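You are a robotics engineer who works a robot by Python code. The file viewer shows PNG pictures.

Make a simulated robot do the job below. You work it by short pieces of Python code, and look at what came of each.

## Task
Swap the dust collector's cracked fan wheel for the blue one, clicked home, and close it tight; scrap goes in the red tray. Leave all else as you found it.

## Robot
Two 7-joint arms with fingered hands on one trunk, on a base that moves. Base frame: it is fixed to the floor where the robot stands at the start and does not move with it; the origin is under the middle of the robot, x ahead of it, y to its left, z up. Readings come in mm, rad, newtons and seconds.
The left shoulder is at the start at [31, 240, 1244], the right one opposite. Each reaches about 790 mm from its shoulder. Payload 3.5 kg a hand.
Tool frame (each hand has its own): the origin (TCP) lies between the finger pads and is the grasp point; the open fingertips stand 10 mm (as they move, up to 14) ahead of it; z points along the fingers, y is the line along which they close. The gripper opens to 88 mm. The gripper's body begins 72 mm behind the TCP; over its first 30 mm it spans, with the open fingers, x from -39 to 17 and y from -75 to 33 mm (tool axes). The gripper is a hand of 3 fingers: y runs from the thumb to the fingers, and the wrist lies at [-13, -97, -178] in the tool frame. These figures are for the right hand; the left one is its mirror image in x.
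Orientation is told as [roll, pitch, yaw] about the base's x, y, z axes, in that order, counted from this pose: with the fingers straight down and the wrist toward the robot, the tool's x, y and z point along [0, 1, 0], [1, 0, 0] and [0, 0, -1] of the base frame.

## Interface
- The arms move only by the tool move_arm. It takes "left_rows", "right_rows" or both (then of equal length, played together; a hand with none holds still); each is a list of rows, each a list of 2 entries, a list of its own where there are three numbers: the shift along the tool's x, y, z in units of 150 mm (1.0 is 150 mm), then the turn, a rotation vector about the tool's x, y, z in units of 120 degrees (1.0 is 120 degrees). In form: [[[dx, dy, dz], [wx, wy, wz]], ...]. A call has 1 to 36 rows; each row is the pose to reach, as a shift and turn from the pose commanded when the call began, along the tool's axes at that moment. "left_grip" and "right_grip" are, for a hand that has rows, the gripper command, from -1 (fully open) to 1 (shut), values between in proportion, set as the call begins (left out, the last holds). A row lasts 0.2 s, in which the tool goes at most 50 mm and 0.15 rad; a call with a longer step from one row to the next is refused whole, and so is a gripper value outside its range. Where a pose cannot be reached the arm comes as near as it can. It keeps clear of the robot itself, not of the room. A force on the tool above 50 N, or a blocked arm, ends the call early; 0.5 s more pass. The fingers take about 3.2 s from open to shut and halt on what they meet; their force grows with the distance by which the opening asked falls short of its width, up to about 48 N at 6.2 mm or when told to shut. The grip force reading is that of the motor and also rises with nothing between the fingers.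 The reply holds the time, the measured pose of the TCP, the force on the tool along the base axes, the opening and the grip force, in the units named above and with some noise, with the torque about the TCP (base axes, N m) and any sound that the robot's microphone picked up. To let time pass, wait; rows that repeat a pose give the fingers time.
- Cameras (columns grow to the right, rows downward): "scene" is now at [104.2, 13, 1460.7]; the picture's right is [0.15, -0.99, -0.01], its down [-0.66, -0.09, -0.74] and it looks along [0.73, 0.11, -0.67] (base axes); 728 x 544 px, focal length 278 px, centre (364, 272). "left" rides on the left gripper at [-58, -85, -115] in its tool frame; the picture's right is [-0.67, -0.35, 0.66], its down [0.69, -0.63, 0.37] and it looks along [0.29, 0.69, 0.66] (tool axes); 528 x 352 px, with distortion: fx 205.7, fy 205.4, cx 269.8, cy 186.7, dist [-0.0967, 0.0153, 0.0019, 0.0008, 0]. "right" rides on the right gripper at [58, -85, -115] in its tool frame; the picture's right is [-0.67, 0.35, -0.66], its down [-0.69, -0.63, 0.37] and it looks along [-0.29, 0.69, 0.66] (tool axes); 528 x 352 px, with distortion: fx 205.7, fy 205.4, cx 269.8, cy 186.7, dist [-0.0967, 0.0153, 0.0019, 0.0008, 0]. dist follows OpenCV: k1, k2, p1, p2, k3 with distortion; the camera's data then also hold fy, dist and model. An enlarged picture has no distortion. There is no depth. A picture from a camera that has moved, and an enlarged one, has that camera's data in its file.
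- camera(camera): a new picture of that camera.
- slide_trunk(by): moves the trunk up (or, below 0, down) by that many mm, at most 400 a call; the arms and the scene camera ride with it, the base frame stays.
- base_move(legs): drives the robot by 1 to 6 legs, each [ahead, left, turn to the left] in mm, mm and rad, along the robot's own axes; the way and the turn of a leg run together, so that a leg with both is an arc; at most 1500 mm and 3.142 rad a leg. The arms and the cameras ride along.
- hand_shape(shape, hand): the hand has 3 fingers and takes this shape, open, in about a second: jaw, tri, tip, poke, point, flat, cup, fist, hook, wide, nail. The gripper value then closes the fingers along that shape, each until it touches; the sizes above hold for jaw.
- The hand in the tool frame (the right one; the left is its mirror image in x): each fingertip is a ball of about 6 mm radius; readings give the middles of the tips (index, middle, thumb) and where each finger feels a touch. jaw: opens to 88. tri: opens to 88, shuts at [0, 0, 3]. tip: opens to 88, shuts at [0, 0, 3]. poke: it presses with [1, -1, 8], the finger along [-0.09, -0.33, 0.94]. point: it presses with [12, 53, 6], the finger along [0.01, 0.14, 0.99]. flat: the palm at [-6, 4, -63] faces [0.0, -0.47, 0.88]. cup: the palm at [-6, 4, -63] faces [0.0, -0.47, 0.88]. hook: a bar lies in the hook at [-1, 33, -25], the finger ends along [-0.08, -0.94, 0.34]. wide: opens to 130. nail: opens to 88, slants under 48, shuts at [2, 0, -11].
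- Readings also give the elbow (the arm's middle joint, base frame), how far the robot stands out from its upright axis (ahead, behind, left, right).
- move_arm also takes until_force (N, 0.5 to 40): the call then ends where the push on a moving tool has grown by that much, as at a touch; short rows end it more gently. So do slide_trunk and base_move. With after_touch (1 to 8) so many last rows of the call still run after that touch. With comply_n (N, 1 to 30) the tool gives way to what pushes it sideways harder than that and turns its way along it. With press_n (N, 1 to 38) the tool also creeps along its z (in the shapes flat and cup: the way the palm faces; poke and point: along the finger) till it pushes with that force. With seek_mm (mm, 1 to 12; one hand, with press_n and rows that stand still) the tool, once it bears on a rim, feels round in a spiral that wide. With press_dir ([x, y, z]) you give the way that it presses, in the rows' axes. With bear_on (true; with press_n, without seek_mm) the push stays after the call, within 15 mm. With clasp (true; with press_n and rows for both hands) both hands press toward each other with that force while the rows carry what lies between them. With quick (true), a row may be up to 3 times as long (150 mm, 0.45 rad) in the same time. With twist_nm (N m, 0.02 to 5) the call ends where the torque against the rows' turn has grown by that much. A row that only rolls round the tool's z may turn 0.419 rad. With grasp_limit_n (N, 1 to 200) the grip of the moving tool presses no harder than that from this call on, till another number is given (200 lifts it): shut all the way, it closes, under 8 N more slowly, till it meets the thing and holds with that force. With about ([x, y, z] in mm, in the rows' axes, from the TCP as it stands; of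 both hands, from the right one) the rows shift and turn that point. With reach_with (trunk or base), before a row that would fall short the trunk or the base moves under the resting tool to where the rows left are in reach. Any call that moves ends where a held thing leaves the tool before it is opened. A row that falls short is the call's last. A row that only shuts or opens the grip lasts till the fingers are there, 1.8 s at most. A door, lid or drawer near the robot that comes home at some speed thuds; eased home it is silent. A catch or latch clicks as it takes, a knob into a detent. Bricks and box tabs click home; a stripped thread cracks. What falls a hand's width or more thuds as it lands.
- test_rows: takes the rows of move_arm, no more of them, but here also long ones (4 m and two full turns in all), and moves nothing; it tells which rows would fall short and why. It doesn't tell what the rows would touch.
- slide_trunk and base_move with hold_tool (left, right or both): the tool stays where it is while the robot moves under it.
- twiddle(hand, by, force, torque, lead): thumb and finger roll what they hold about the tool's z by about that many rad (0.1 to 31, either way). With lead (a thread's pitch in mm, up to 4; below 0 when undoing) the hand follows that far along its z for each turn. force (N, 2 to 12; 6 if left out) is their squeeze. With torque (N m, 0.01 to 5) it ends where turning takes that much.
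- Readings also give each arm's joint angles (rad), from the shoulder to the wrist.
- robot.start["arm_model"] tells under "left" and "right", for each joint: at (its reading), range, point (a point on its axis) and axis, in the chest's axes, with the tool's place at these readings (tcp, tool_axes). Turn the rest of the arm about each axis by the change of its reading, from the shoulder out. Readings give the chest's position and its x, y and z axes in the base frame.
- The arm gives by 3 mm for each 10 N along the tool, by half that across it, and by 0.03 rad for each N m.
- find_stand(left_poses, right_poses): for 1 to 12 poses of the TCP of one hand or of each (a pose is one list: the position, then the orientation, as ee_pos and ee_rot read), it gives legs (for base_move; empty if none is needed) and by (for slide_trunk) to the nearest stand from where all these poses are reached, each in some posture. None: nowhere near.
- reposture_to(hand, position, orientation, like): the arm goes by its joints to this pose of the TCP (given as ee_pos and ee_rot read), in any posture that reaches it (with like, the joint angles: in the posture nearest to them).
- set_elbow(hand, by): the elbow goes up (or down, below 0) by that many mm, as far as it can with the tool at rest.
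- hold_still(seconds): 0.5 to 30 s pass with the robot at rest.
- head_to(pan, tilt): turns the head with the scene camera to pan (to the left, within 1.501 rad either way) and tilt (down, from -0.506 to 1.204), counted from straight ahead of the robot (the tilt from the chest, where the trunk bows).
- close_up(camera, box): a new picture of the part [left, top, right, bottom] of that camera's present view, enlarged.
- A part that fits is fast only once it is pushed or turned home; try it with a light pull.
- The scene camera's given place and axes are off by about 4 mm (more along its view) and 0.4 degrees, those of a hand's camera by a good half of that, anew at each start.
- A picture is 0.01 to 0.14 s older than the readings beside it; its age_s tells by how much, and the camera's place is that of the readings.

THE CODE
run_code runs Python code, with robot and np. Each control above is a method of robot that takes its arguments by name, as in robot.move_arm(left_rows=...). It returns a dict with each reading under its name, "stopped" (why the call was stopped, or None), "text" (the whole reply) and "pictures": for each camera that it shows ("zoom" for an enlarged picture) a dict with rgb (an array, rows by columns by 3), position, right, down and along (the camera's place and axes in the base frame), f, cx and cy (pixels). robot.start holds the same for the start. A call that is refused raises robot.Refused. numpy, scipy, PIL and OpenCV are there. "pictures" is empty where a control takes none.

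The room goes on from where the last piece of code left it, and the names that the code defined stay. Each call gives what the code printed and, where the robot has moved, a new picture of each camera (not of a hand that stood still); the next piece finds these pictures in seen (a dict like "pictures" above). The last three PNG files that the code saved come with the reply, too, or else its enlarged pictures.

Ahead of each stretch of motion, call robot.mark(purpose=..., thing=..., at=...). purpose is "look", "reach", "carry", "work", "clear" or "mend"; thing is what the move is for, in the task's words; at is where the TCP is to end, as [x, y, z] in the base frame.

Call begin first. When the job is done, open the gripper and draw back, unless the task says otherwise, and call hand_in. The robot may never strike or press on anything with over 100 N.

Request:
begin()

```text
The code runs in /workdir/runs/start0.
time: 0.0
left_ee_pos: [366.7, 171.7, 1009.0]
left_ee_rot: [0.0, 0.003, 0.0]
left_contact_force: [-0.5, 0.4, -0.3]
left_wrist_torque: [0.0, -0.03, 0.02]
left_finger_gap: 87.7
left_gripper_force: 0.1
left_shape: jaw
left_fingertips: [[-4.9, 49.3, 1.8], [9.7, 50.8, 3.3], [0.2, -49.8, 1.7]]
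left_joint angles: [0.279, 0.188, -0.243, 2.464, 1.183, -2.71, 1.538]
left_elbow: [123.0, 283.6, 959.3]
right_ee_pos: [481.1, -187.1, 1012.9]
right_ee_rot: [0.001, 0.001, 0.0]
right_contact_force: [0.0, 0.1, 0.0]
right_wrist_torque: [-0.01, -0.04, -0.01]
right_finger_gap: 87.6
right_gripper_force: 0.1
right_shape: jaw
right_fingertips: [[4.8, 48.6, 2.0], [-8.6, 50.4, 2.8], [0.2, -49.7, 0.4]]
right_joint angles: [0.518, -0.129, 0.124, 2.051, 0.674, -2.306, 0.789]
right_elbow: [184.0, -191.6, 987.6]
trunk travel left (down, up): [-320.0, 135.0]
robot x, y, heading: [-1.7, 3.0, -0.002]
stands out: [546.0, 230.0, 346.0, 307.0]
chest position: [-12.9, 0.9, 1244.3]
chest axes: [[0.9987, 0.0, -0.0517], [0.0, 1.0, -0.0002], [0.0517, 0.0002, 0.9987]]
head pan, tilt: [0.147, 0.682]
at 0 s; pictures: scene, right, left
```

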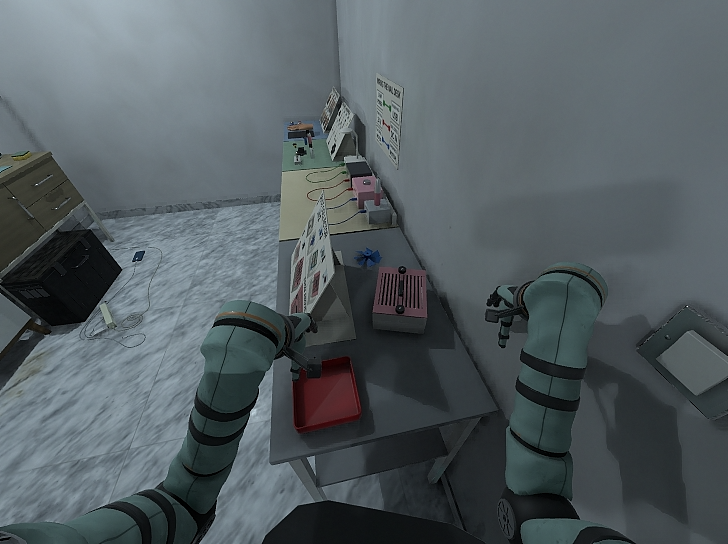

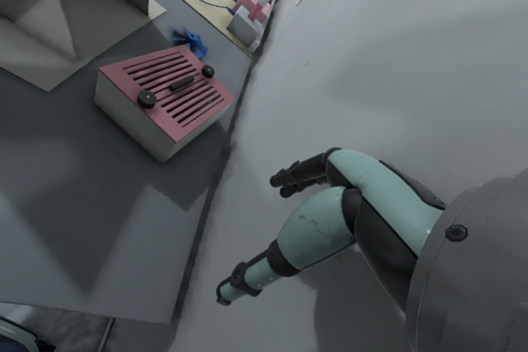

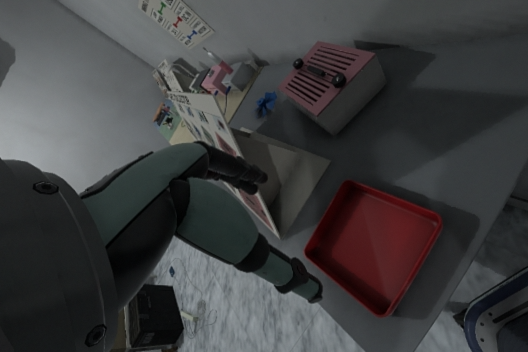

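```python
from PIL import Image
import cv2
print(robot.start.keys())
print({k:(v if k!='rgb' else v.shape) for k,v in robot.start['pictures']['scene'].items()})
def zoom(cam, box, name):
    r = robot.close_up(camera=cam, box=box)
    p = r['pictures']['zoom']
    Image.fromarray(p['rgb']).save(name)
    return p
z1 = zoom('scene',[340,235,450,345],'z1.png')
z2 = zoom('scene',[270,185,390,350],'z2.png')
z3 = zoom('right',[80,15,250,175],'z3.png')
print({k:(v if k!='rgb' else v.shape) for k,v in z1.items()})
print(robot.start['arm_model'])
```

```text
dict_keys(['stopped', 'text', 'time', 'left_ee_pos', 'left_ee_rot', 'left_contact_force', 'left_wrist_torque', 'left_finger_gap', 'left_gripper_force', 'left_shape', 'left_fingertips', 'left_joint angles', 'left_elbow', 'right_ee_pos', 'right_ee_rot', 'right_contact_force', 'right_wrist_torque', 'right_finger_gap', 'right_gripper_force', 'right_shape', 'right_fingertips', 'right_joint angles', 'right_elbow', 'trunk travel left (down, up)', 'robot x, y, heading', 'stands out', 'chest position', 'chest axes', 'head pan, tilt', 'pictures', 'arm_model'])
{'position': array([ 104.2,   13. , 1460.7]), 'right': array([ 0.1464, -0.9892, -0.0073]), 'down': array([-0.663 , -0.0926, -0.7428]), 'along': array([ 0.7341,  0.1136, -0.6694]), 'f': 278.1, 'cx': 364.0, 'cy': 272.0, 'age_s': 0.043, 'rgb': (544, 728, 3)}
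{'position': array([ 104.2,   13. , 1460.7]), 'right': array([ 0.1464, -0.9892, -0.0073]), 'down': array([-0.663 , -0.0926, -0.7428]), 'along': array([ 0.7341,  0.1136, -0.6694]), 'f': 1375.5, 'cx': 210.7, 'cy': 183.0, 'age_s': 0.043, 'rgb': (544, 728, 3)}
{'left': {'at': [0.27908, 0.18884, -0.24278, 2.46406, 1.18421, -2.71032, 1.53798], 'range': [[-1.15192, 2.96706], [-0.40143, 2.56563], [-2.56563, 2.56563], [0.03491, 2.51327], [-2.86234, 2.86234], [-2.86234, 2.86234], [-3.00197, 3.00197]], 'point': [[37.7, 172.7, 1.1], [43.2, 239.9, 1.9], [68.1, 255.8, -83.5], [152.9, 284.0, -276.6], [212.1, 249.4, -209.5], [283.2, 184.3, -40.7], [318.5, 184.4, -82.8]], 'axis': [[0.0005, -0.9553, -0.2957], [0.9608, -0.0814, 0.2648], [-0.2754, -0.1765, 0.945], [-0.2603, -0.9326, -0.2501], [-0.3656, 0.3349, -0.8684], [-0.9846, -0.029, -0.1727], [-0.6424, -0.001, 0.7664]], 'slides': [False, False, False, False, False, False, False], 'tcp': [389.2, 171.8, -213.2], 'tool_axes': [[-0.0007, 1.0, 0.0007], [0.9987, 0.0007, 0.0518], [0.0518, 0.0007, -0.9987]]}, 'right': {'at': [0.51819, -0.12828, 0.12462, 2.05041, 0.67317, -2.30488, 0.78819], 'range': [[-1.15192, 2.96706], [-0.40143, 2.56563], [-2.56563, 2.56563], [0.03491, 2.51327], [-2.86234, 2.86234], [-2.86234, 2.86234], [-3.00197, 3.00197]], 'point': [[37.7, -173.3, 1.1], [47.6, -239.9, 3.6], [88.4, -225.1, -75.6], [209.3, -190.0, -247.1], [285.6, -190.5, -189.0], [398.0, -201.0, -30.7], [433.4, -201.0, -72.9]], 'axis': [[-0.0005, -0.9554, 0.2953], [-0.8679, -0.1463, -0.4748], [0.4521, 0.1635, -0.8768], [0.0964, -0.9863, -0.1342], [0.5781, -0.0543, 0.8142], [0.7918, -0.6107, 0.0114], [0.6427, 0.0, -0.7661]], 'slides': [False, False, False, False, False, False, False], 'tcp': [504.0, -188.3, -203.2], 'tool_axes': [[0.0001, 1.0, 0.0002], [0.9986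, -0.0001, 0.0522], [0.0522, 0.0002, -0.9986]]}}
at 0 s; pictures: z1.png, z2.png, z3.png
```

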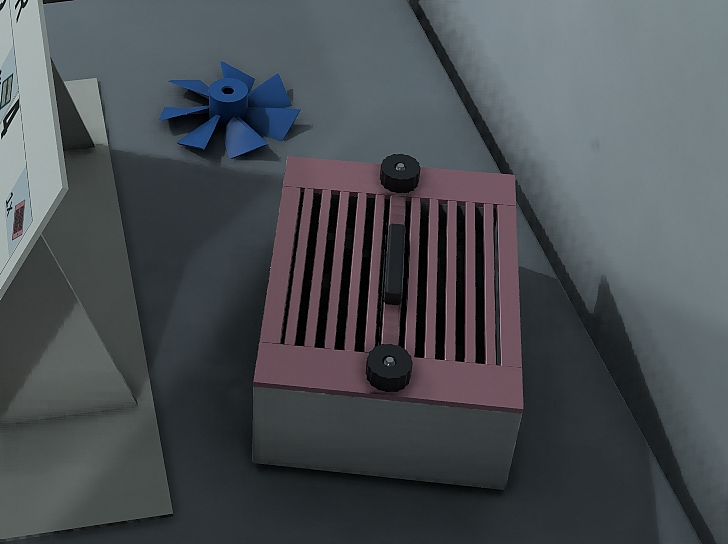

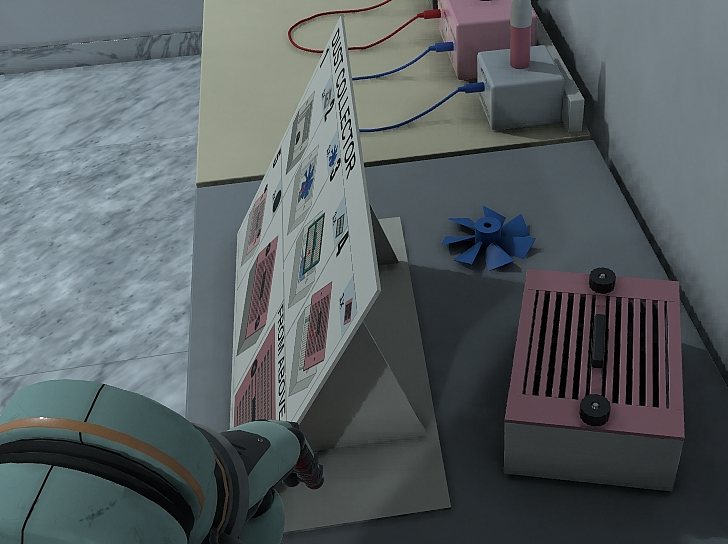

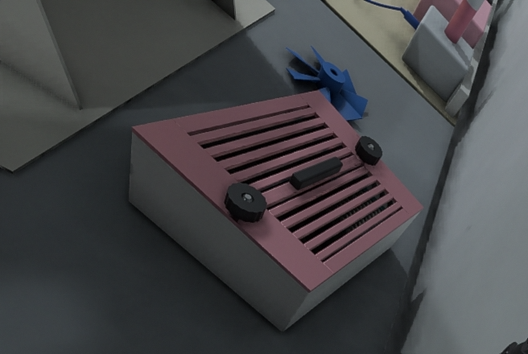

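```python
def ray(p,u,v):
    if 'dist' in p and p['dist'] is not None:
        K=np.array([[p['f'],0,p['cx']],[0,p.get('fy',p['f']),p['cy']],[0,0,1]])
        xy=cv2.undistortPoints(np.array([[[u,v]]],float),K,np.array(p['dist'],float))[0,0]
    else:
        xy=[(u-p['cx'])/p['f'],(v-p['cy'])/p.get('fy',p['f'])]
    d=np.array(p['right'])*xy[0]+np.array(p['down'])*xy[1]+np.array(p['along'])
    return np.array(p['position'],float), d/np.linalg.norm(d)
def onz(p,u,v,z):
    o,d=ray(p,u,v); return o+d*(z-o[2])/d[2]
def tri(*obs):
    A=np.zeros((3,3));b=np.zeros(3);rs=[]
    for p,u,v in obs:
        o,d=ray(p,u,v);M=np.eye(3)-np.outer(d,d);A+=M;b+=M@o;rs.append((o,M))
    x=np.linalg.solve(A,b)
    return x,[float(np.linalg.norm(M@(x-o))) for o,M in rs]
def proj(p,X):
    X=np.atleast_2d(X)-np.array(p['position'])
    x=X@np.array(p['right']);y=X@np.array(p['down']);z=X@np.array(p['along'])
    x=x/z;y=y/z
    if 'dist' in p and p['dist'] is not None:
        k1,k2,p1,p2,k3=p['dist'];r2=x*x+y*y;s=1+k1*r2+k2*r2*r2+k3*r2**3
        x,y=x*s+2*p1*x*y+p2*(r2+2*x*x), y*s+p1*(r2+2*y*y)+2*p2*x*y
    return np.stack([x*p['f']+p['cx'],y*p.get('fy',p['f'])+p['cy']],-1)
np.set_printoptions(precision=3,suppress=True)
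print(robot.start['pictures']['left'].keys())
for n,a,b in [('near knob',(389,360),(247,198)),('far knob',(400,166),(371,146)),('NL',(254,381),(132,127)),('NR',(523,408),(311,290)),('FR',(514,174),(421,207)),('FL',(287,156),(319,91)),('NLb',(253,462),(129,202)),('NRb',(504,489),(283,331)),('hub',(228,89),(335,71)),('placard base NR',(172,514),(12,170))]:
    print(n,tri((z1,*a),(z3,*b)))
za = zoom('scene',[260,190,381,281],'za.png')
zb = zoom('scene',[260,245,381,336],'zb.png')
zc = zoom('left',[150,80,310,245],'zc.png')
```

```text
dict_keys(['position', 'right', 'down', 'along', 'f', 'cx', 'cy', 'fy', 'dist', 'model', 'age_s', 'rgb'])
near knob (array([601.603,  -6.849, 888.369]), [1.1865452782013317, 1.1865452782012123])
far knob (array([759.741,  -4.469, 889.023]), [2.5773567672453765, 2.577356767245318])
NL (array([589.176,  65.115, 874.018]), [0.7819496088269109, 0.7819496088267217])
NR (array([582.823, -78.67 , 884.76 ]), [0.13901037054184198, 0.13901037054194493])
FR (array([768.49 , -74.869, 881.349]), [4.421419390467606, 4.42141939046776])
FL (array([777.592,  67.765, 873.745]), [2.172759069977933, 2.1727590699778685])
NLb (array([589.039,  64.627, 801.749]), [0.3816773234700689, 0.3816773234702717])
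NRb (array([585.002, -78.152, 811.875]), [1.2269446652186722, 1.2269446652186429])
hub (array([900.047, 123.395, 828.038]), [2.000198414543661, 2.00019841454342])
placard base NR (array([549.18 , 106.03 , 800.522]), [0.7413607818337542, 0.741360781833502])
at 0 s; pictures: za.png, zb.png, zc.png
```

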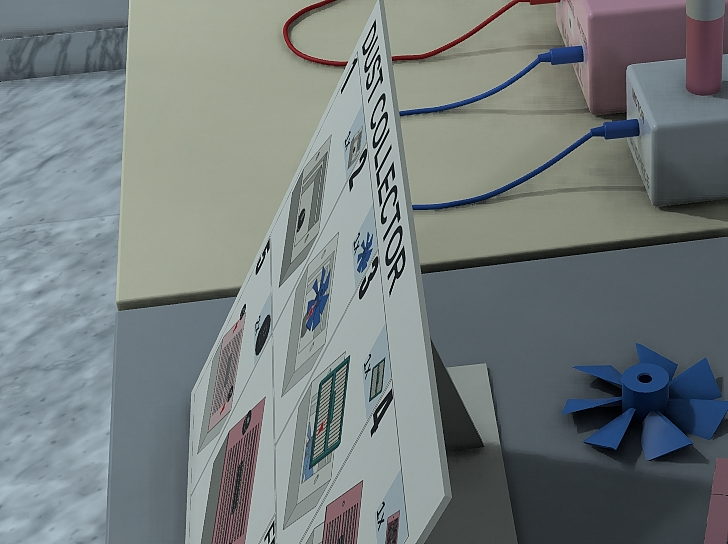

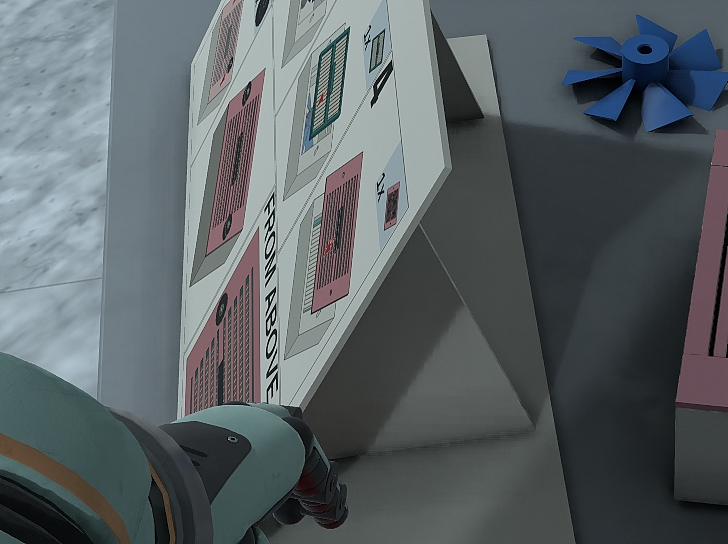

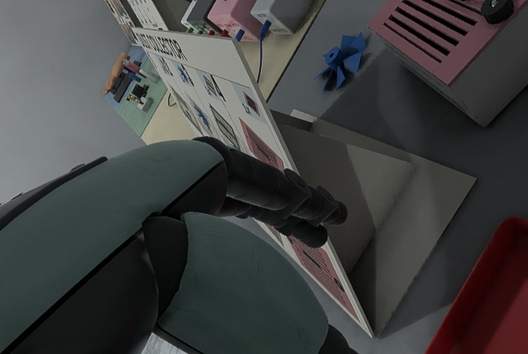

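```python
TN,e=tri((z2,376,290),(zc,235,38));print(TN,e)
TF,e=tri((z2,341,16),(zc,133,28));print(TF,e)
BN=onz(zc,372,338,803);BF=onz(z2,237,233,803);print(BN,BF)
def rect(p,O,U,V,W,H):
    uu,vv=np.meshgrid(np.linspace(-0.03,1.03,W),np.linspace(-0.03,1.03,H))
    X=O+uu[...,None]*U+vv[...,None]*V
    q=proj(p,X.reshape(-1,3)).reshape(H,W,2).astype(np.float32)
    return cv2.remap(p['rgb'],q[...,0],q[...,1],cv2.INTER_CUBIC)
TF2=onz(z2,341,16,TN[2]);print(TF2)
a=rect(za,TF2,TN-TF2,BF-TF2,1400,900);b=rect(zb,TF2,TN-TF2,BF-TF2,1400,900)
m=(a.sum(-1,keepdims=True)>0)
Image.fromarray(np.clip(np.where(m,a,b)*1.5,0,255).astype(np.uint8)).save('pl.png')
```

```text
[ 544.024  150.12  1048.498] [1.1821679162585634, 1.1821679162586967]
[ 946.302  281.472 1044.559] [2.600293251696958, 2.600293251696892]
[491.305 288.086 803.   ] [878.814 410.369 803.   ]
[ 938.14   276.206 1048.498]
at 0 s; pictures: pl.png
```

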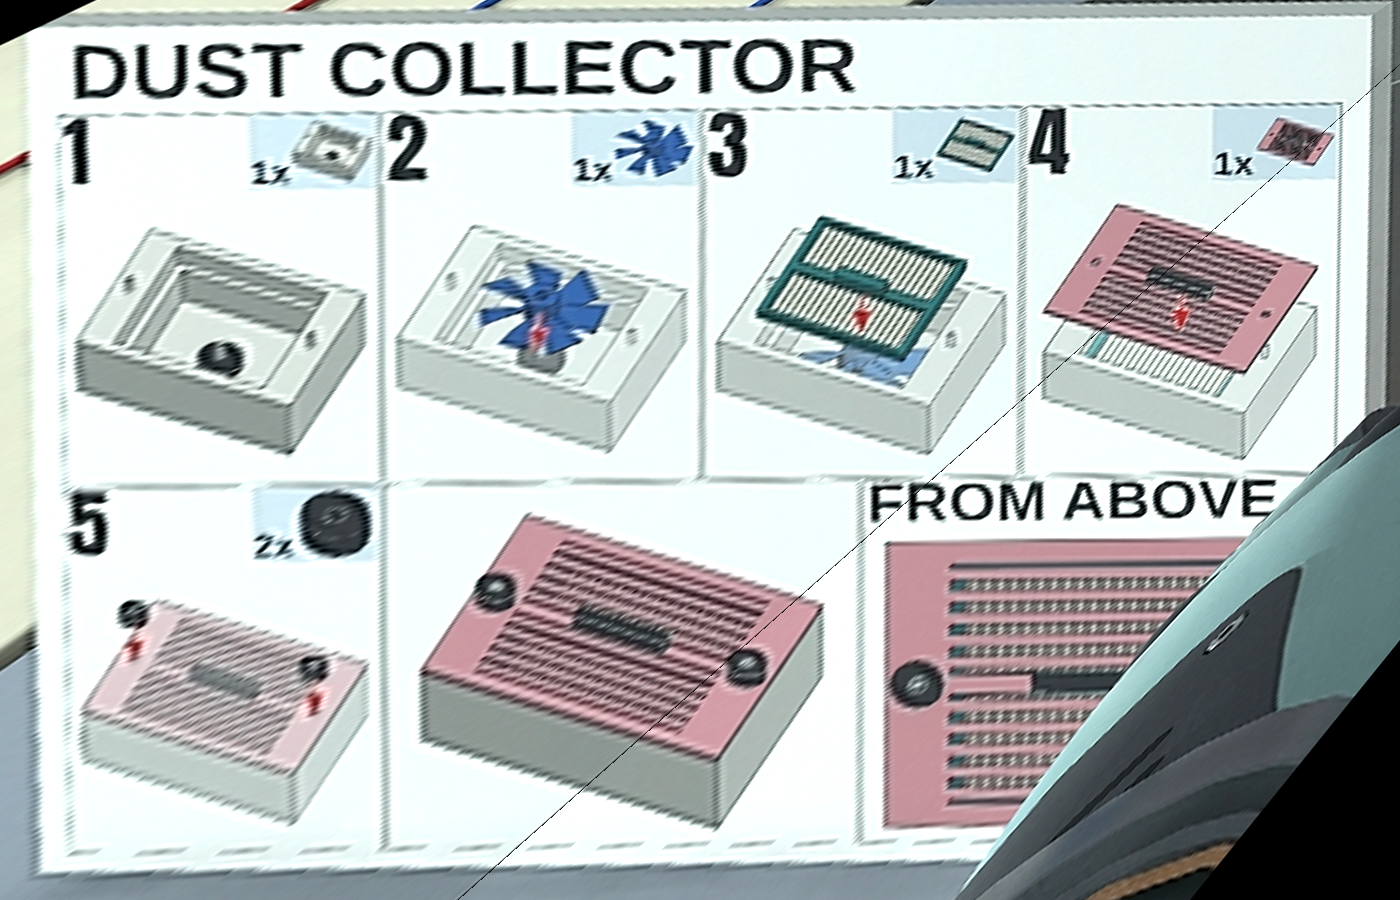

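```python
S0=robot.start['pictures']['scene'];L0=robot.start['pictures']['left'];R0=robot.start['pictures']['right']
for n,uv in dict(NL=(271,462),NR=(497,409),FR=(400,227),FL=(279,241)).items(): print(n,onz(S0,*uv,800))
for n,uv in dict(a=(297,431),b=(360,418),c=(349,357)).items(): print('tray',n,onz(S0,*uv,830))
def ortho(p,z,x0,x1,y0,y1,s,grid=50,gain=1.0):
    # up = +x, left = +y
    W=int((y1-y0)*s);H=int((x1-x0)*s)
    yy,xx=np.meshgrid(y1-np.arange(W)/s,x1-np.arange(H)/s)
    X=np.stack([xx,yy,np.full_like(xx,z)],-1).reshape(-1,3)
    q=proj(p,X).reshape(H,W,2).astype(np.float32)
    bad=((X-np.array(p['position']))@np.array(p['along'])<5).reshape(H,W)
    q[bad]=-10
    im=cv2.remap(p['rgb'],q[...,0],q[...,1],cv2.INTER_CUBIC)
    im=np.clip(im*float(gain),0,255).astype(np.uint8).copy()
    if grid:
        ov=im.copy()
        for x in np.arange(np.ceil(x0/grid)*grid,x1,grid):
            r=int(round((x1-x)*s));cv2.line(ov,(0,r),(W,r),(255,255,0),1);cv2.putText(im,str(int(x)),(2,r-2),0,0.4,(255,255,0),1);cv2.putText(ov,str(int(x)),(2,r-2),0,0.4,(255,255,0),1)
        for y in np.arange(np.ceil(y0/grid)*grid,y1,grid):
            c=int(round((y1-y)*s));cv2.line(ov,(c,0),(c,H),(255,255,0),1);cv2.putText(im,str(int(y)),(c+2,12),0,0.4,(255,255,0),1);cv2.putText(ov,str(int(y)),(c+2,12),0,0.4,(255,255,0),1)
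        im=cv2.addWeighted(im,0.72,ov,0.28,0)
    return im
def save(im,n): Image.fromarray(im).save(n)
save(ortho(S0,800,150,1150,-450,550,1.0,gain=1.5),'o1.png')
zl=zoom('left',[245,25,405,145],'zl.png')
zs=zoom('scene',[340,240,461,340],'zs.png')
```

```text
NL [234.813 227.413 800.   ]
NR [ 407.898 -244.647  800.   ]
FR [1137.411   13.639  800.   ]
FL [967.157 494.947 800.   ]
tray a [288.831 185.626 830.   ]
tray b [332.795  60.165 830.   ]
tray c [472.721 110.594 830.   ]
at 0 s; pictures: o1.png, zl.png, zs.png
```

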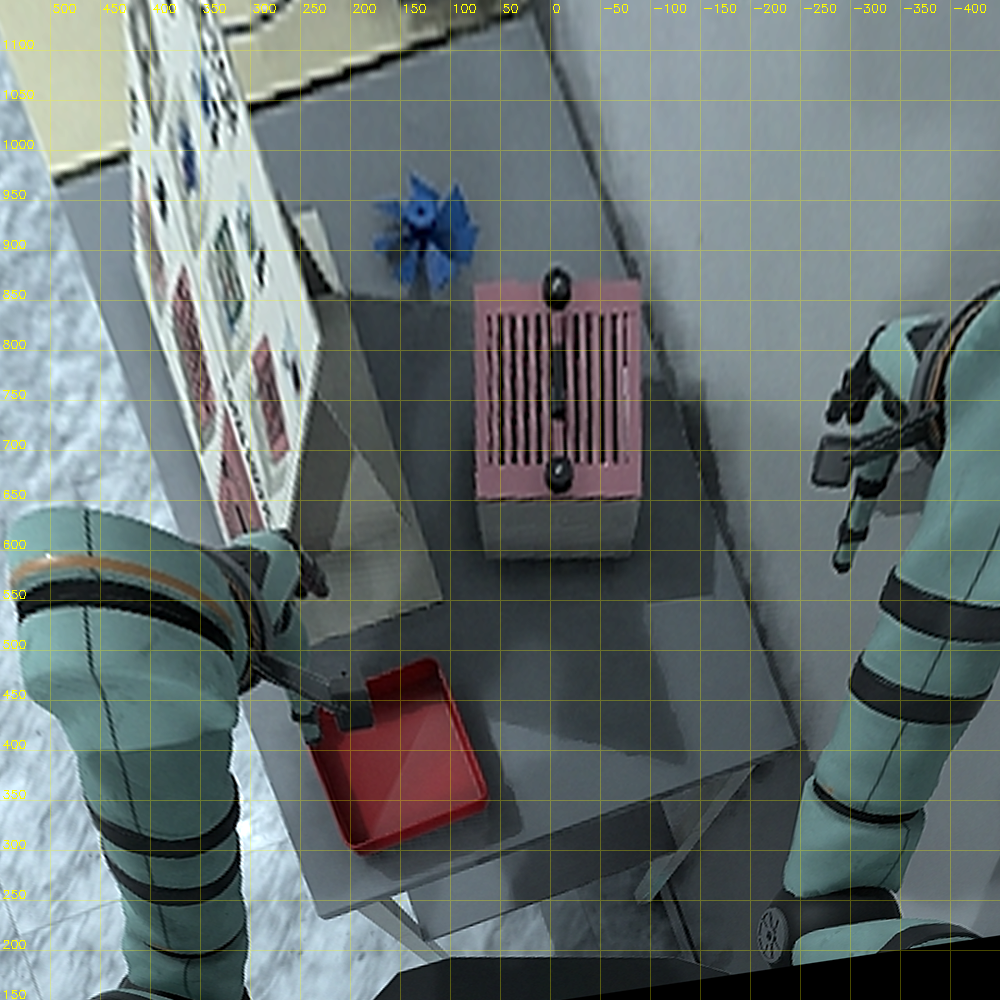

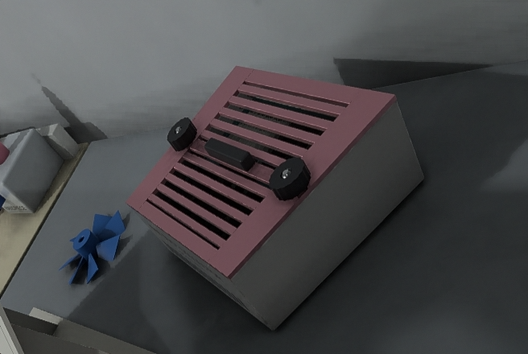

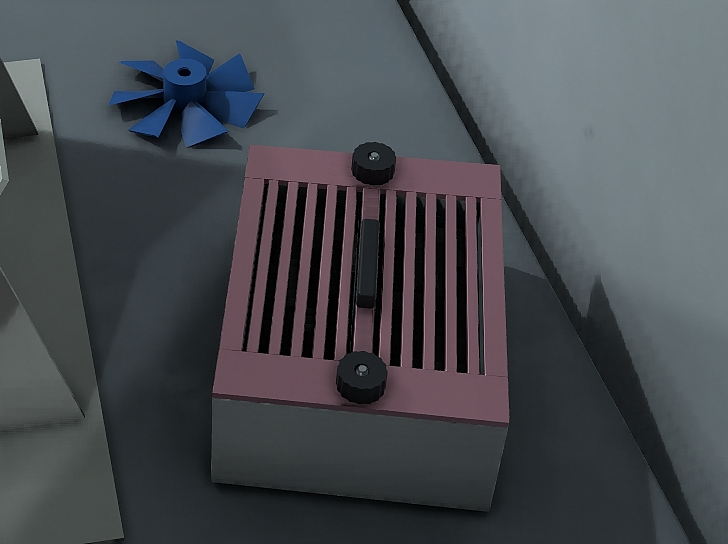

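```python
for n,a,b,c in [('near stud',(361,369),(247,198),(286,173)),('far stud',(374,156),(371,146),(178,128)),('NL',(213,393),(132,127),(229,277)),('NR',(509,423),(311,290),(395,95)),('FR',(499,165),(421,207),(236,66)),('FL',(249,145),(319,91),(127,203)),('NLb',(211,482),(129,202),(273,331)),('NRb',(489,511),(283,331),(423,178)),('hub',(184,71),(335,71),(80,239))]:
    print(n,tri((zs,*a),(z3,*b),(zl,*c)),tri((z3,*b),(zl,*c)))
def fs(**k):
    r=robot.find_stand(**k); print(r['text'] if isinstance(r,dict) else r)
fs(right_poses=[[600,-7,882,0,0,0]])
fs(right_poses=[[760,-5,882,0,0,0]])
fs(right_poses=[[900,123,820,0,0,0]])
fs(right_poses=[[900,123,820,0,0,0.35]])
fs(left_poses=[[900,123,820,0,0,0]])
fs(left_poses=[[760,-5,882,0,0,0]])
fs(right_poses=[[900,123,820,0,0,0.35],[760,-5,882,0,0,0],[600,-7,882,0,0,0],[400,150,850,0,0,0.3],[480,-90,820,0,0,1.2],[680,-5,885,0,0,1.57]])
zb1=zoom('left',[380,220,528,352],'zb1.png')
zb2=zoom('right',[0,250,200,352],'zb2.png')
```

```text
near stud (array([610.314,  -3.234, 878.536]), [3.7797821578693434, 1.9748842145010859, 2.5646573565925257]) (array([610.433,  -1.152, 877.662]), [1.0800895989339339, 1.080089598934204])
far stud (array([770.786,  -1.5  , 880.583]), [4.627724113973424, 2.4860799515251704, 2.621725133797336]) (array([770.666,   0.891, 879.917]), [0.9048796128415086, 0.9048796128415116])
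NL (array([594.432,  69.259, 866.63 ]), [3.601771044981953, 1.2022932523427667, 2.612316867806598]) (array([595.166,  71.611, 865.141]), [0.24976550754131202, 0.24976550754128674])
NR (array([597.622, -77.134, 866.025]), [4.483572431961573, 2.3581296057458645, 2.426466253686663]) (array([597.508, -74.651, 865.956]), [0.44972925186295953, 0.4497292518632044])
FR (array([786.364, -73.424, 867.557]), [6.183676355471561, 4.2430658919306445, 2.5095274025829926]) (array([782.958, -70.068, 868.199]), [1.2099326456426993, 1.2099326456429282])
FL (array([786.946,  71.87 , 865.644]), [4.204377026436321, 1.9001435971953595, 2.4450073912014894]) (array([787.074,  74.076, 864.6  ]), [0.22415070629572728, 0.22415070629575531])
NLb (array([595.208,  69.407, 792.444]), [3.555864810209708, 1.2030732298062279, 2.9770490069164284]) (array([596.31 ,  71.763, 790.618]), [1.0960542290280484, 1.0960542290279256])
NRb (array([598.175, -76.934, 792.589]), [4.801687036336802, 2.4405373730904976, 2.586571352005451]) (array([598.234, -74.343, 792.697]), [0.391369183547699, 0.39136918354758976])
hub (array([912.982, 129.421, 818.381]), [4.86410193328645, 1.6392241042461633, 3.318211561490032]) (array([915.99 , 132.761, 816.131]), [0.14994084792624285, 0.1499408479262788])
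legs: []
by: -200.0
legs: [[0.0, 0.0, 0.524]]
by: -200.0
legs: [[375.0, 525.0, 0.0]]
by: -100.0
legs: [[375.0, 525.0, 0.0]]
by: -100.0
legs: [[75.0, 75.0, 0.0], [0.0, 0.0, -1.047]]
by: -200.0
legs: [[75.0, 0.0, 0.0], [0.0, 0.0, -0.262]]
by: -200.0
legs: [[375.0, 525.0, 0.0]]
by: -200.0
at 0 s; pictures: scene, zb1.png, zb2.png
```

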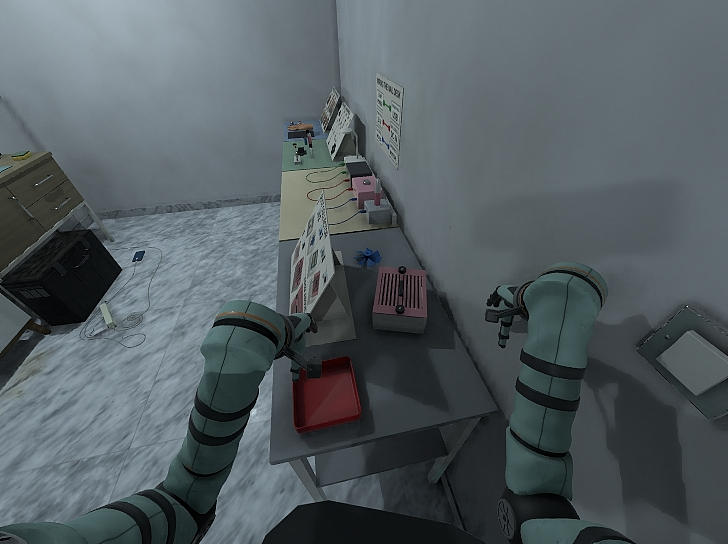

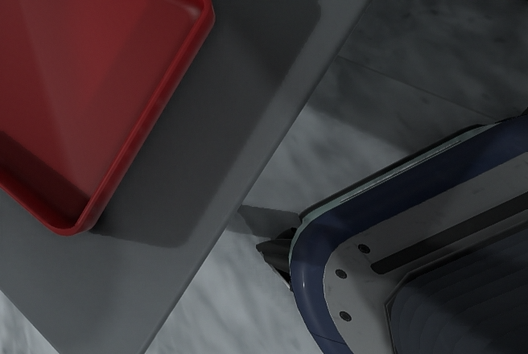

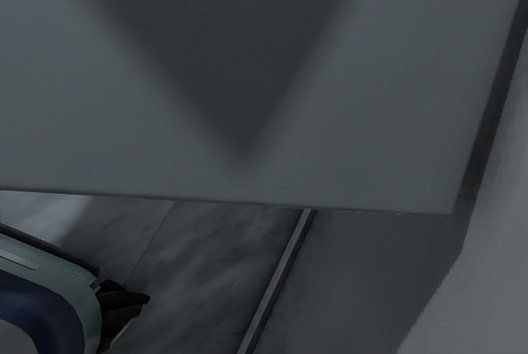

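```python
from scipy.spatial.transform import Rotation as Rot
from scipy.optimize import least_squares
import time
R_ref=np.array([[0,1,0],[1,0,0],[0,0,-1.]]).T
def Rof(rpy): return Rot.from_euler('xyz',rpy).as_matrix()@R_ref
def rpyof(R): return Rot.from_matrix(R@R_ref.T).as_euler('xyz')
def row(p0,R0,p,R):
    return [list(R0.T@(np.array(p,float)-p0)/150.), list(Rot.from_matrix(R0.T@R).as_rotvec()/np.deg2rad(120))]
st=robot.start
p0=np.array(st['right_ee_pos']);Rr0=Rof(st['right_ee_rot'])
t=time.time()
for p,rpy in [([610,-1,875],[0,0,0]),([771,1,875],[0,0,0.3]),([915,132,815],[0,0,0.35]),([915,132,815],[0,-0.5,0.35]),([700,-227,500],[0,0,0]),([800,-227,800],[0,0,0]),([750,-227,800],[0,0,0]),([850,-227,800],[0,0,0]),([900,-227,800],[0,0,0])]:
    r=robot.test_rows(right_rows=[row(p0,Rr0,p,Rof(rpy))]);print(p,rpy,r['text'],time.time()-t)
print(r.keys())
```

```text
[610, -1, 875] [0, 0, 0] every row is in reach
right fingertips at the last pose, as now bent (base frame): [[659.0, 3.0, 875.0], [660.0, -11.0, 874.0], [560.0, -2.0, 876.0]] 0.05857229232788086
[771, 1, 875] [0, 0, 0.3] right hand would fall short: row 1 (row 1: the arm is stretched; short by 108.0 mm and 0.087 rad; the last pose is in reach with the trunk moved by -250.0 mm; with reach_with the robot looks for a place from which the rows are in reach)
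right fingertips at the last pose, as now bent (base frame): [[816.0, 19.0, 875.0], [821.0, 6.0, 874.0], [723.0, -15.0, 876.0]] 0.24032878875732422
[915, 132, 815] [0, 0, 0.35] right hand would fall short: row 1 (row 1: the arm is stretched; short by 306.0 mm and 0.192 rad; no clear posture reaches the last pose from here; it does with the base 141.0 mm ahead and 141.0 to the left and the trunk moved by -300.0; with reach_with the robot looks for a place from which the rows are in reach)
right fingertips at the last pose, as now bent (base frame): [[959.0, 152.0, 815.0], [965.0, 139.0, 814.0], [868.0, 114.0, 816.0]] 0.5188534259796143
[915, 132, 815] [0, -0.5, 0.35] right hand would fall short: row 1 (row 1: the arm is stretched; short by 274.0 mm and 0.297 rad; no clear posture reaches the last pose from here; it does with the base 200.0 mm ahead and 0.0 to the left and the trunk moved by -300.0; with reach_with the robot looks for a place from which the rows are in reach)
right fingertips at the last pose, as now bent (base frame): [[955.0, 151.0, 839.0], [961.0, 138.0, 838.0], [874.0, 116.0, 792.0]] 0.7936487197875977
[700, -227, 500] [0, 0, 0] right hand would fall short: row 1 (row 1: the arm is stretched; short by 233.0 mm and 0.0 rad; the last pose is in reach with the trunk moved by -250.0 mm; with reach_with the robot looks for a place from which the rows are in reach)
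right fingertips at the last pose, as now bent (base frame): [[749.0, -224.0, 500.0], [750.0, -238.0, 499.0], [650.0, -229.0, 501.0]] 0.9799399375915527
[800, -227, 800] [0, 0, 0] right hand would fall short: row 1 (row 1: the arm is stretched; short by 126.0 mm and 0.0 rad; the last pose is in reach with the trunk moved by -300.0 mm; with reach_with the robot looks for a place from which the rows are in reach)
right fingertips at the last pose, as now bent (base frame): [[849.0, -223.0, 800.0], [850.0, -237.0, 799.0], [750.0, -228.0, 801.0]] 1.15419602394104
[750, -227, 800] [0, 0, 0] right hand would fall short: row 1 (row 1: the arm is stretched; short by 80.0 mm and 0.0 rad; the last pose is in reach with the trunk moved by -200.0 mm; with reach_with the robot looks for a place from which the rows are in reach)
right fingertips at the last pose, as now bent (base frame): [[799.0, -223.0, 800.0], [800.0, -237.0, 799.0], [700.0, -228.0, 801.0]] 1.3320717811584473
[850, -227, 800] [0, 0, 0] right hand would fall short: row 1 (row 1: the arm is stretched; short by 173.0 mm and 0.0 rad; the last pose is in reach with the trunk moved by -300.0 mm; with reach_with the robot looks for a place from which the rows are in reach)
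right fingertips at the last pose, as now bent (base frame): [[899.0, -223.0, 800.0], [900.0, -237.0, 799.0], [800.0, -228.0, 801.0]] 1.5174334049224854
[900, -227, 800] [0, 0, 0] right hand would fall short: row 1 (row 1: the arm is stretched; short by 219.0 mm and 0.0 rad; no clear posture reaches the last pose from here; it does with the base 100.0 mm ahead and 0.0 to the left and the trunk moved by -300.0; with reach_with the robot looks for a place from which the rows are in reach)
right fingertips at the last pose, as now bent (base frame): [[949.0, -223.0, 800.0], [950.0, -237.0, 799.0], [850.0, -228.0, 801.0]] 1.7412769794464111
dict_keys(['stopped', 'text', 'right hand would fall short', 'right fingertips at the last pose, as now bent (base frame)', 'pictures'])
at 0 s; pictures: scene
```

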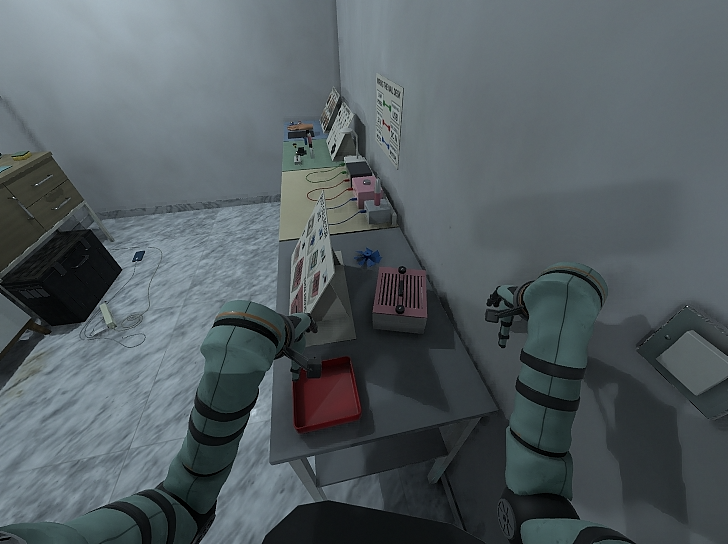

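```python
import re
res={}
for z in [650,815,950,1100]:
    out=[]
    for x in range(660,920,10):
        r=robot.test_rows(right_rows=[row(p0,Rr0,[x,-227,z],Rof([0,0,0]))]);tx=r['text']
        m=re.search(r'in reach with the trunk moved by (-?[\d.]+)',tx)
        out.append((x,0 if 'every row' in tx else (int(float(m.group(1))) if m else None)))
    print(z,out)
```

```text
650 [(660, -150), (670, -150), (680, -200), (690, -200), (700, -200), (710, -200), (720, -200), (730, -250), (740, -250), (750, -250), (760, -250), (770, -250), (780, -300), (790, -300), (800, -300), (810, -300), (820, -300), (830, -300), (840, -300), (850, -300), (860, -300), (870, None), (880, None), (890, None), (900, None), (910, None)]
815 [(660, 0), (670, 0), (680, -100), (690, -100), (700, -150), (710, -150), (720, -150), (730, -150), (740, -200), (750, -200), (760, -200), (770, -250), (780, -250), (790, -250), (800, -300), (810, -300), (820, -250), (830, -250), (840, -300), (850, -300), (860, None), (870, None), (880, None), (890, None), (900, None), (910, None)]
950 [(660, 0), (670, 0), (680, 0), (690, 0), (700, 0), (710, 0), (720, 0), (730, -150), (740, -150), (750, -200), (760, -100), (770, -250), (780, -150), (790, -200), (800, -200), (810, -250), (820, -300), (830, None), (840, None), (850, None), (860, None), (870, None), (880, None), (890, None), (900, None), (910, None)]
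1100 [(660, 0), (670, 0), (680, 0), (690, 0), (700, 0), (710, 0), (720, 0), (730, 0), (740, -50), (750, -100), (760, -200), (770, None), (780, None), (790, None), (800, None), (810, None), (820, None), (830, None), (840, None), (850, None), (860, None), (870, None), (880, None), (890, None), (900, None), (910, None)]
at 0 s; pictures: scene
```

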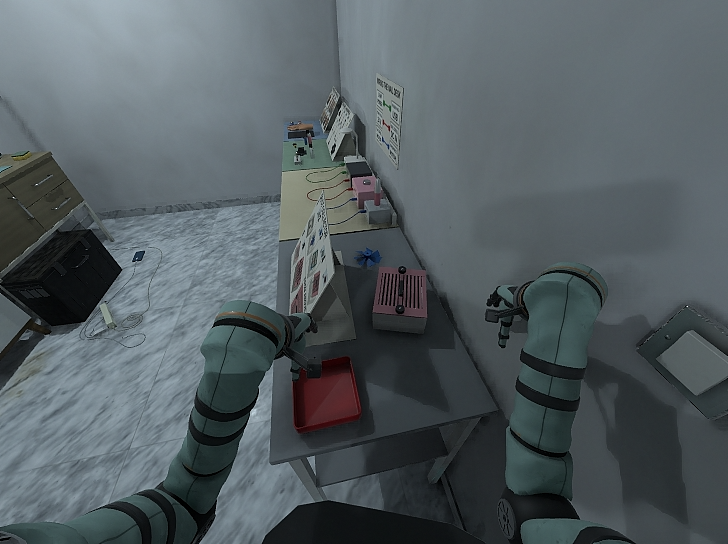

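```python
ZT=791.
for n,uv in dict(NL=(271,462),NR=(497,409),FR=(400,227),FL=(279,241)).items(): print(n,onz(S0,*uv,ZT))
print('NR from right cam',onz(zb2,452,214,ZT), 'edge',onz(zb2,0,190,ZT),onz(zb1,143,353,ZT),onz(zb1,365,0,ZT),onz(zb2,518,0,ZT))
TH=0.342
es=np.array([np.cos(TH),np.sin(TH),0]);et=np.array([-np.sin(TH),np.cos(TH),0])
def st_(X): X=np.array(X,float);return np.array([X@es,X@et,X[2]])
print('corner',st_(onz(zb2,452,214,ZT)),st_(onz(S0,271,462,ZT)))
print('foot R',st_(onz(S0,433,482,0)))
for z in [100,150,200,250,300,350]:
    print(z,'shelf',st_(onz(S0,320,487,z)),st_(onz(S0,447,455,z)),'| base L',onz(zb1,300,215,z),onz(zb1,480,125,z),'wheel',onz(zb1,256,246,z),'| R',onz(zb2,0,234,z),onz(zb2,100,282,z),onz(zb2,150,298,z))
zz=zoom('scene',[250,380,520,544],'zz.png');save(np.clip(zz['rgb']*2.,0,255).astype(np.uint8),'zz.png')
save(np.clip(zb1['rgb']*2.,0,255).astype(np.uint8),'zb1.png');save(np.clip(zb2['rgb']*2.,0,255).astype(np.uint8),'zb2.png')
```

```text
NL [236.593 230.334 791.   ]
NR [ 412.035 -248.157  791.   ]
FR [1151.486   13.648  791.   ]
FL [978.912 501.512 791.   ]
NR from right cam [ 414.218 -242.507  791.   ] edge [350.77  -75.444 791.   ] [247.266 208.27  791.   ] [316.965  21.216 791.   ] [ 542.334 -194.234  791.   ]
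corner [ 308.899 -367.379  791.   ] [300.138 137.647 791.   ]
foot R [ 323.611 -355.294    0.   ]
100 shelf [380.094 109.257 100.   ] [ 384.414 -424.976  100.   ] | base L [226.859 107.604 100.   ] [ 225.227 -118.362  100.   ] wheel [219.498 179.477 100.   ] | R [226.48  -6.03 100.  ] [ 222.502 -125.749  100.   ] [ 226.282 -184.105  100.   ]
150 shelf [369.895 104.408 150.   ] [ 374.056 -410.194  150.   ] | base L [229.572 107.892 150.   ] [ 228.02  -107.035  150.   ] wheel [222.571 176.254 150.   ] | R [234.747 -11.987 150.   ] [ 230.962 -125.888  150.   ] [ 234.559 -181.408  150.   ]
200 shelf [359.695  99.559 200.   ] [ 363.698 -395.412  200.   ] | base L [232.286 108.18  200.   ] [230.813 -95.708 200.   ] wheel [225.643 173.031 200.   ] | R [243.014 -17.943 200.   ] [ 239.422 -126.026  200.   ] [ 242.836 -178.71   200.   ]
250 shelf [349.496  94.711 250.   ] [ 353.339 -380.63   250.   ] | base L [234.999 108.468 250.   ] [233.606 -84.381 250.   ] wheel [228.716 169.808 250.   ] | R [251.281 -23.899 250.   ] [ 247.883 -126.165  250.   ] [ 251.112 -176.013  250.   ]
300 shelf [339.296  89.862 300.   ] [ 342.981 -365.848  300.   ] | base L [237.712 108.756 300.   ] [236.399 -73.054 300.   ] wheel [231.789 166.585 300.   ] | R [259.548 -29.856 300.   ] [ 256.343 -126.303  300.   ] [ 259.389 -173.316  300.   ]
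350 shelf [329.097  85.013 350.   ] [ 332.623 -351.066  350.   ] | base L [240.425 109.044 350.   ] [239.192 -61.727 350.   ] wheel [234.862 163.362 350.   ] | R [267.815 -35.812 350.   ] [ 264.804 -126.442  350.   ] [ 267.666 -170.618  350.   ]
at 0 s; pictures: zz.png, zb1.png, zb2.png
```

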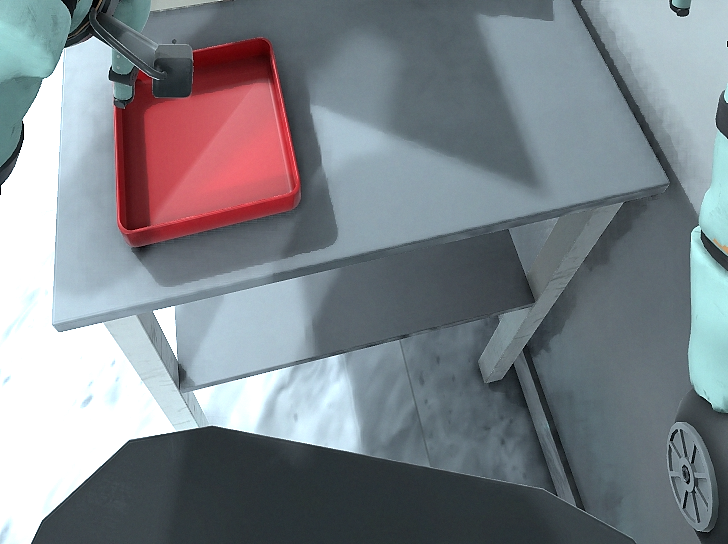

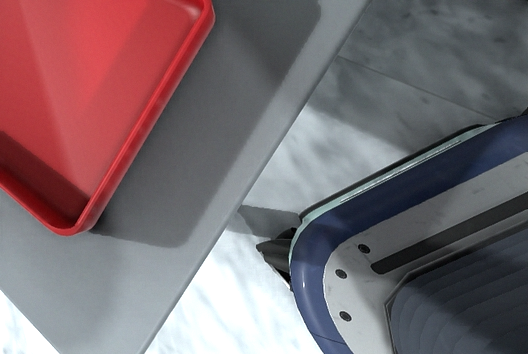

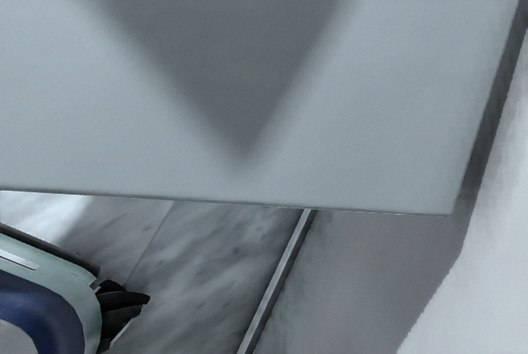

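```python
def ont(p,u,v,t):
    o,d=ray(p,u,v);return o+d*(t-o@et)/(d@et)
for uv in [(637,346),(685,305),(727,335),(715,424),(657,358),(690,331),(700,395)]:
    print(uv,st_(ont(S0,*uv,-382)),st_(ont(S0,*uv,-365)))
zw=zoom('scene',[560,270,728,440],'zw.png')
zh=zoom('right',[130,58,218,117],'zh.png');save(cv2.resize(np.clip(zh['rgb']*1.7,0,255).astype(np.uint8),None,fx=2,fy=2,interpolation=cv2.INTER_CUBIC),'zh.png')
zh2=zoom('left',[275,45,363,104],'zh2.png');save(cv2.resize(np.clip(zh2['rgb']*1.9,0,255).astype(np.uint8),None,fx=2,fy=2,interpolation=cv2.INTER_CUBIC),'zh2.png')
```

```text
(637, 346) [ 225.504 -382.    1166.106] [ 219.685 -365.    1180.045]
(685, 305) [ 225.056 -382.    1241.491] [ 219.259 -365.    1251.863]
(727, 335) [ 187.406 -382.    1241.56 ] [ 183.39  -365.    1251.928]
(715, 424) [ 137.445 -382.    1161.735] [ 135.793 -365.    1175.88 ]
(657, 358) [ 205.05  -382.    1172.615] [ 200.199 -365.    1186.246]
(690, 331) [ 206.103 -382.    1222.529] [ 201.203 -365.    1233.797]
(700, 395) [ 160.912 -382.    1174.675] [ 158.15  -365.    1188.208]
at 0 s; pictures: zw.png, zh.png, zh2.png
```

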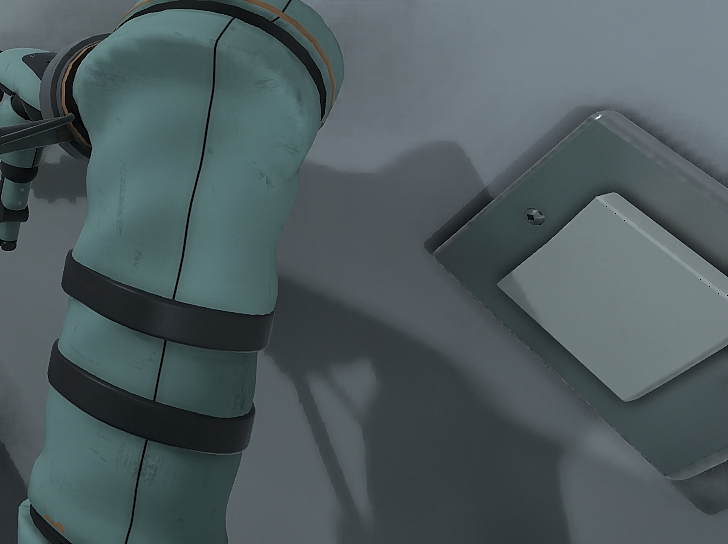

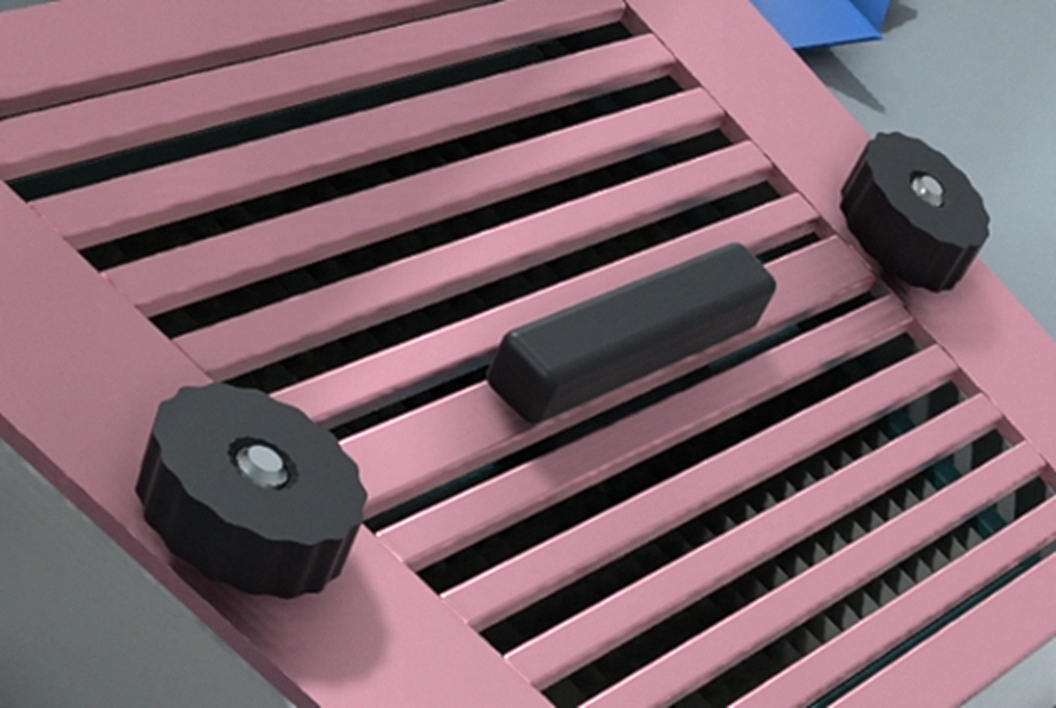

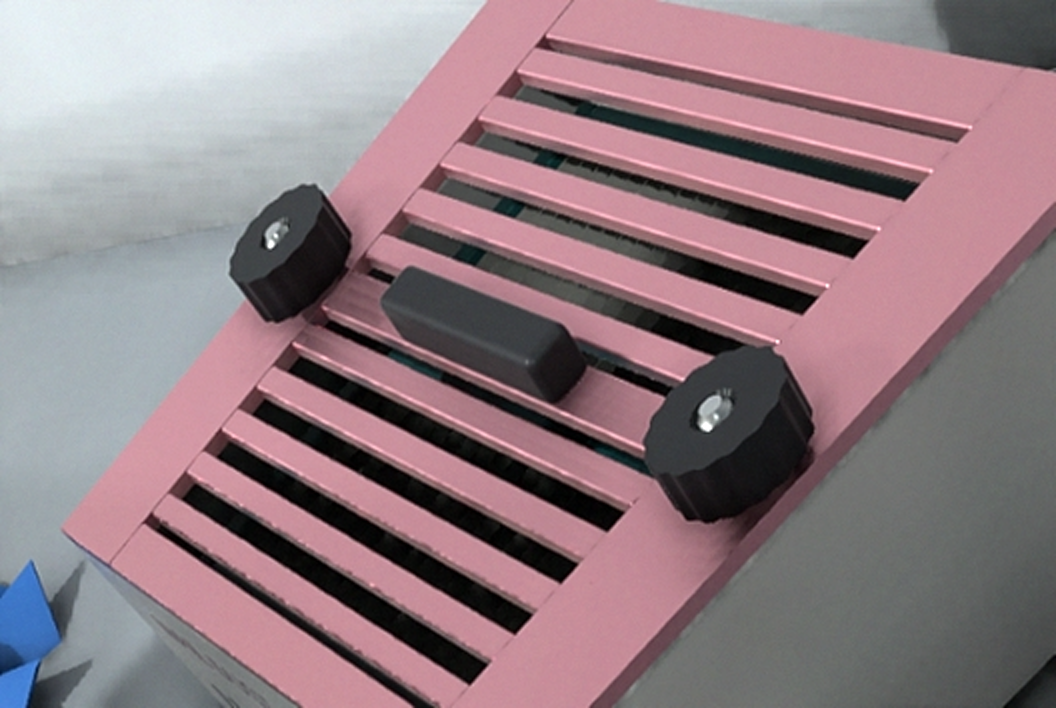

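```python
def h(u,v): return ((u+.5)/2-.5,(v+.5)/2-.5)
for n,a,b in [('near stud',(266,460),(711,406)),('far stud',(931,185),(274,231)),('handle NL top',(507,332),(529,357)),('handle NR top',(553,381),(557,323)),('handle FL top',(738,241),(381,298)),('handle FR top',(775,281),(408,266))]:
    print(n,tri((zh,*h(*a)),(zh2,*h(*b))))
def circ(P):
    P=np.array(P)[:,:2];A=np.c_[2*P,np.ones(len(P))];s=np.linalg.lstsq(A,(P**2).sum(1),rcond=None)[0]
    r=np.sqrt(s[2]+s[0]**2+s[1]**2);return s[:2],r,np.std(np.linalg.norm(P-s[:2],axis=1))
for z in [876,877,878]:
    print(z,circ([onz(zh,*h(*uv),z) for uv in [(160,406),(185,386),(222,383),(265,393),(330,428),(358,463),(367,497),(345,538),(280,542),(200,510),(155,445)]]),
     circ([onz(zh2,*h(*uv),z) for uv in [(644,441),(665,400),(715,356),(745,346),(775,349),(786,385),(760,430),(715,468),(680,480),(650,470)]]))
```

```text
near stud (array([611.141,  -1.161, 878.443]), [0.8891300329316284, 0.8891300329316256])
far stud (array([772.767,   1.217, 878.93 ]), [0.5206540973523265, 0.5206540973520761])
handle NL top (array([662.46 ,   3.429, 878.522]), [0.9680221345580102, 0.9680221345578219])
handle NR top (array([664.233,  -4.443, 877.168]), [1.4173458723742587, 1.4173458723741226])
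handle FL top (array([719.444,   4.342, 877.965]), [0.7073703989233463, 0.7073703989232537])
handle FR top (array([720.211,  -3.452, 877.465]), [0.7751273935288895, 0.7751273935289507])
876 (array([611.273,  -0.962]), np.float64(12.75282908701836), np.float64(0.2918777631871731)) (array([614.131,  -1.579]), np.float64(12.920452667629068), np.float64(0.2750582907429872))
877 (array([610.424,  -1.467]), np.float64(12.702402716552983), np.float64(0.2907236399643748)) (array([612.791,  -1.114]), np.float64(12.868248818439863), np.float64(0.27394694411342474))
878 (array([609.575,  -1.972]), np.float64(12.651976346134896), np.float64(0.28956951674139264)) (array([611.451,  -0.649]), np.float64(12.81604496928537), np.float64(0.27283559748430897))
at 0 s; pictures: none, as the robot has not moved
```

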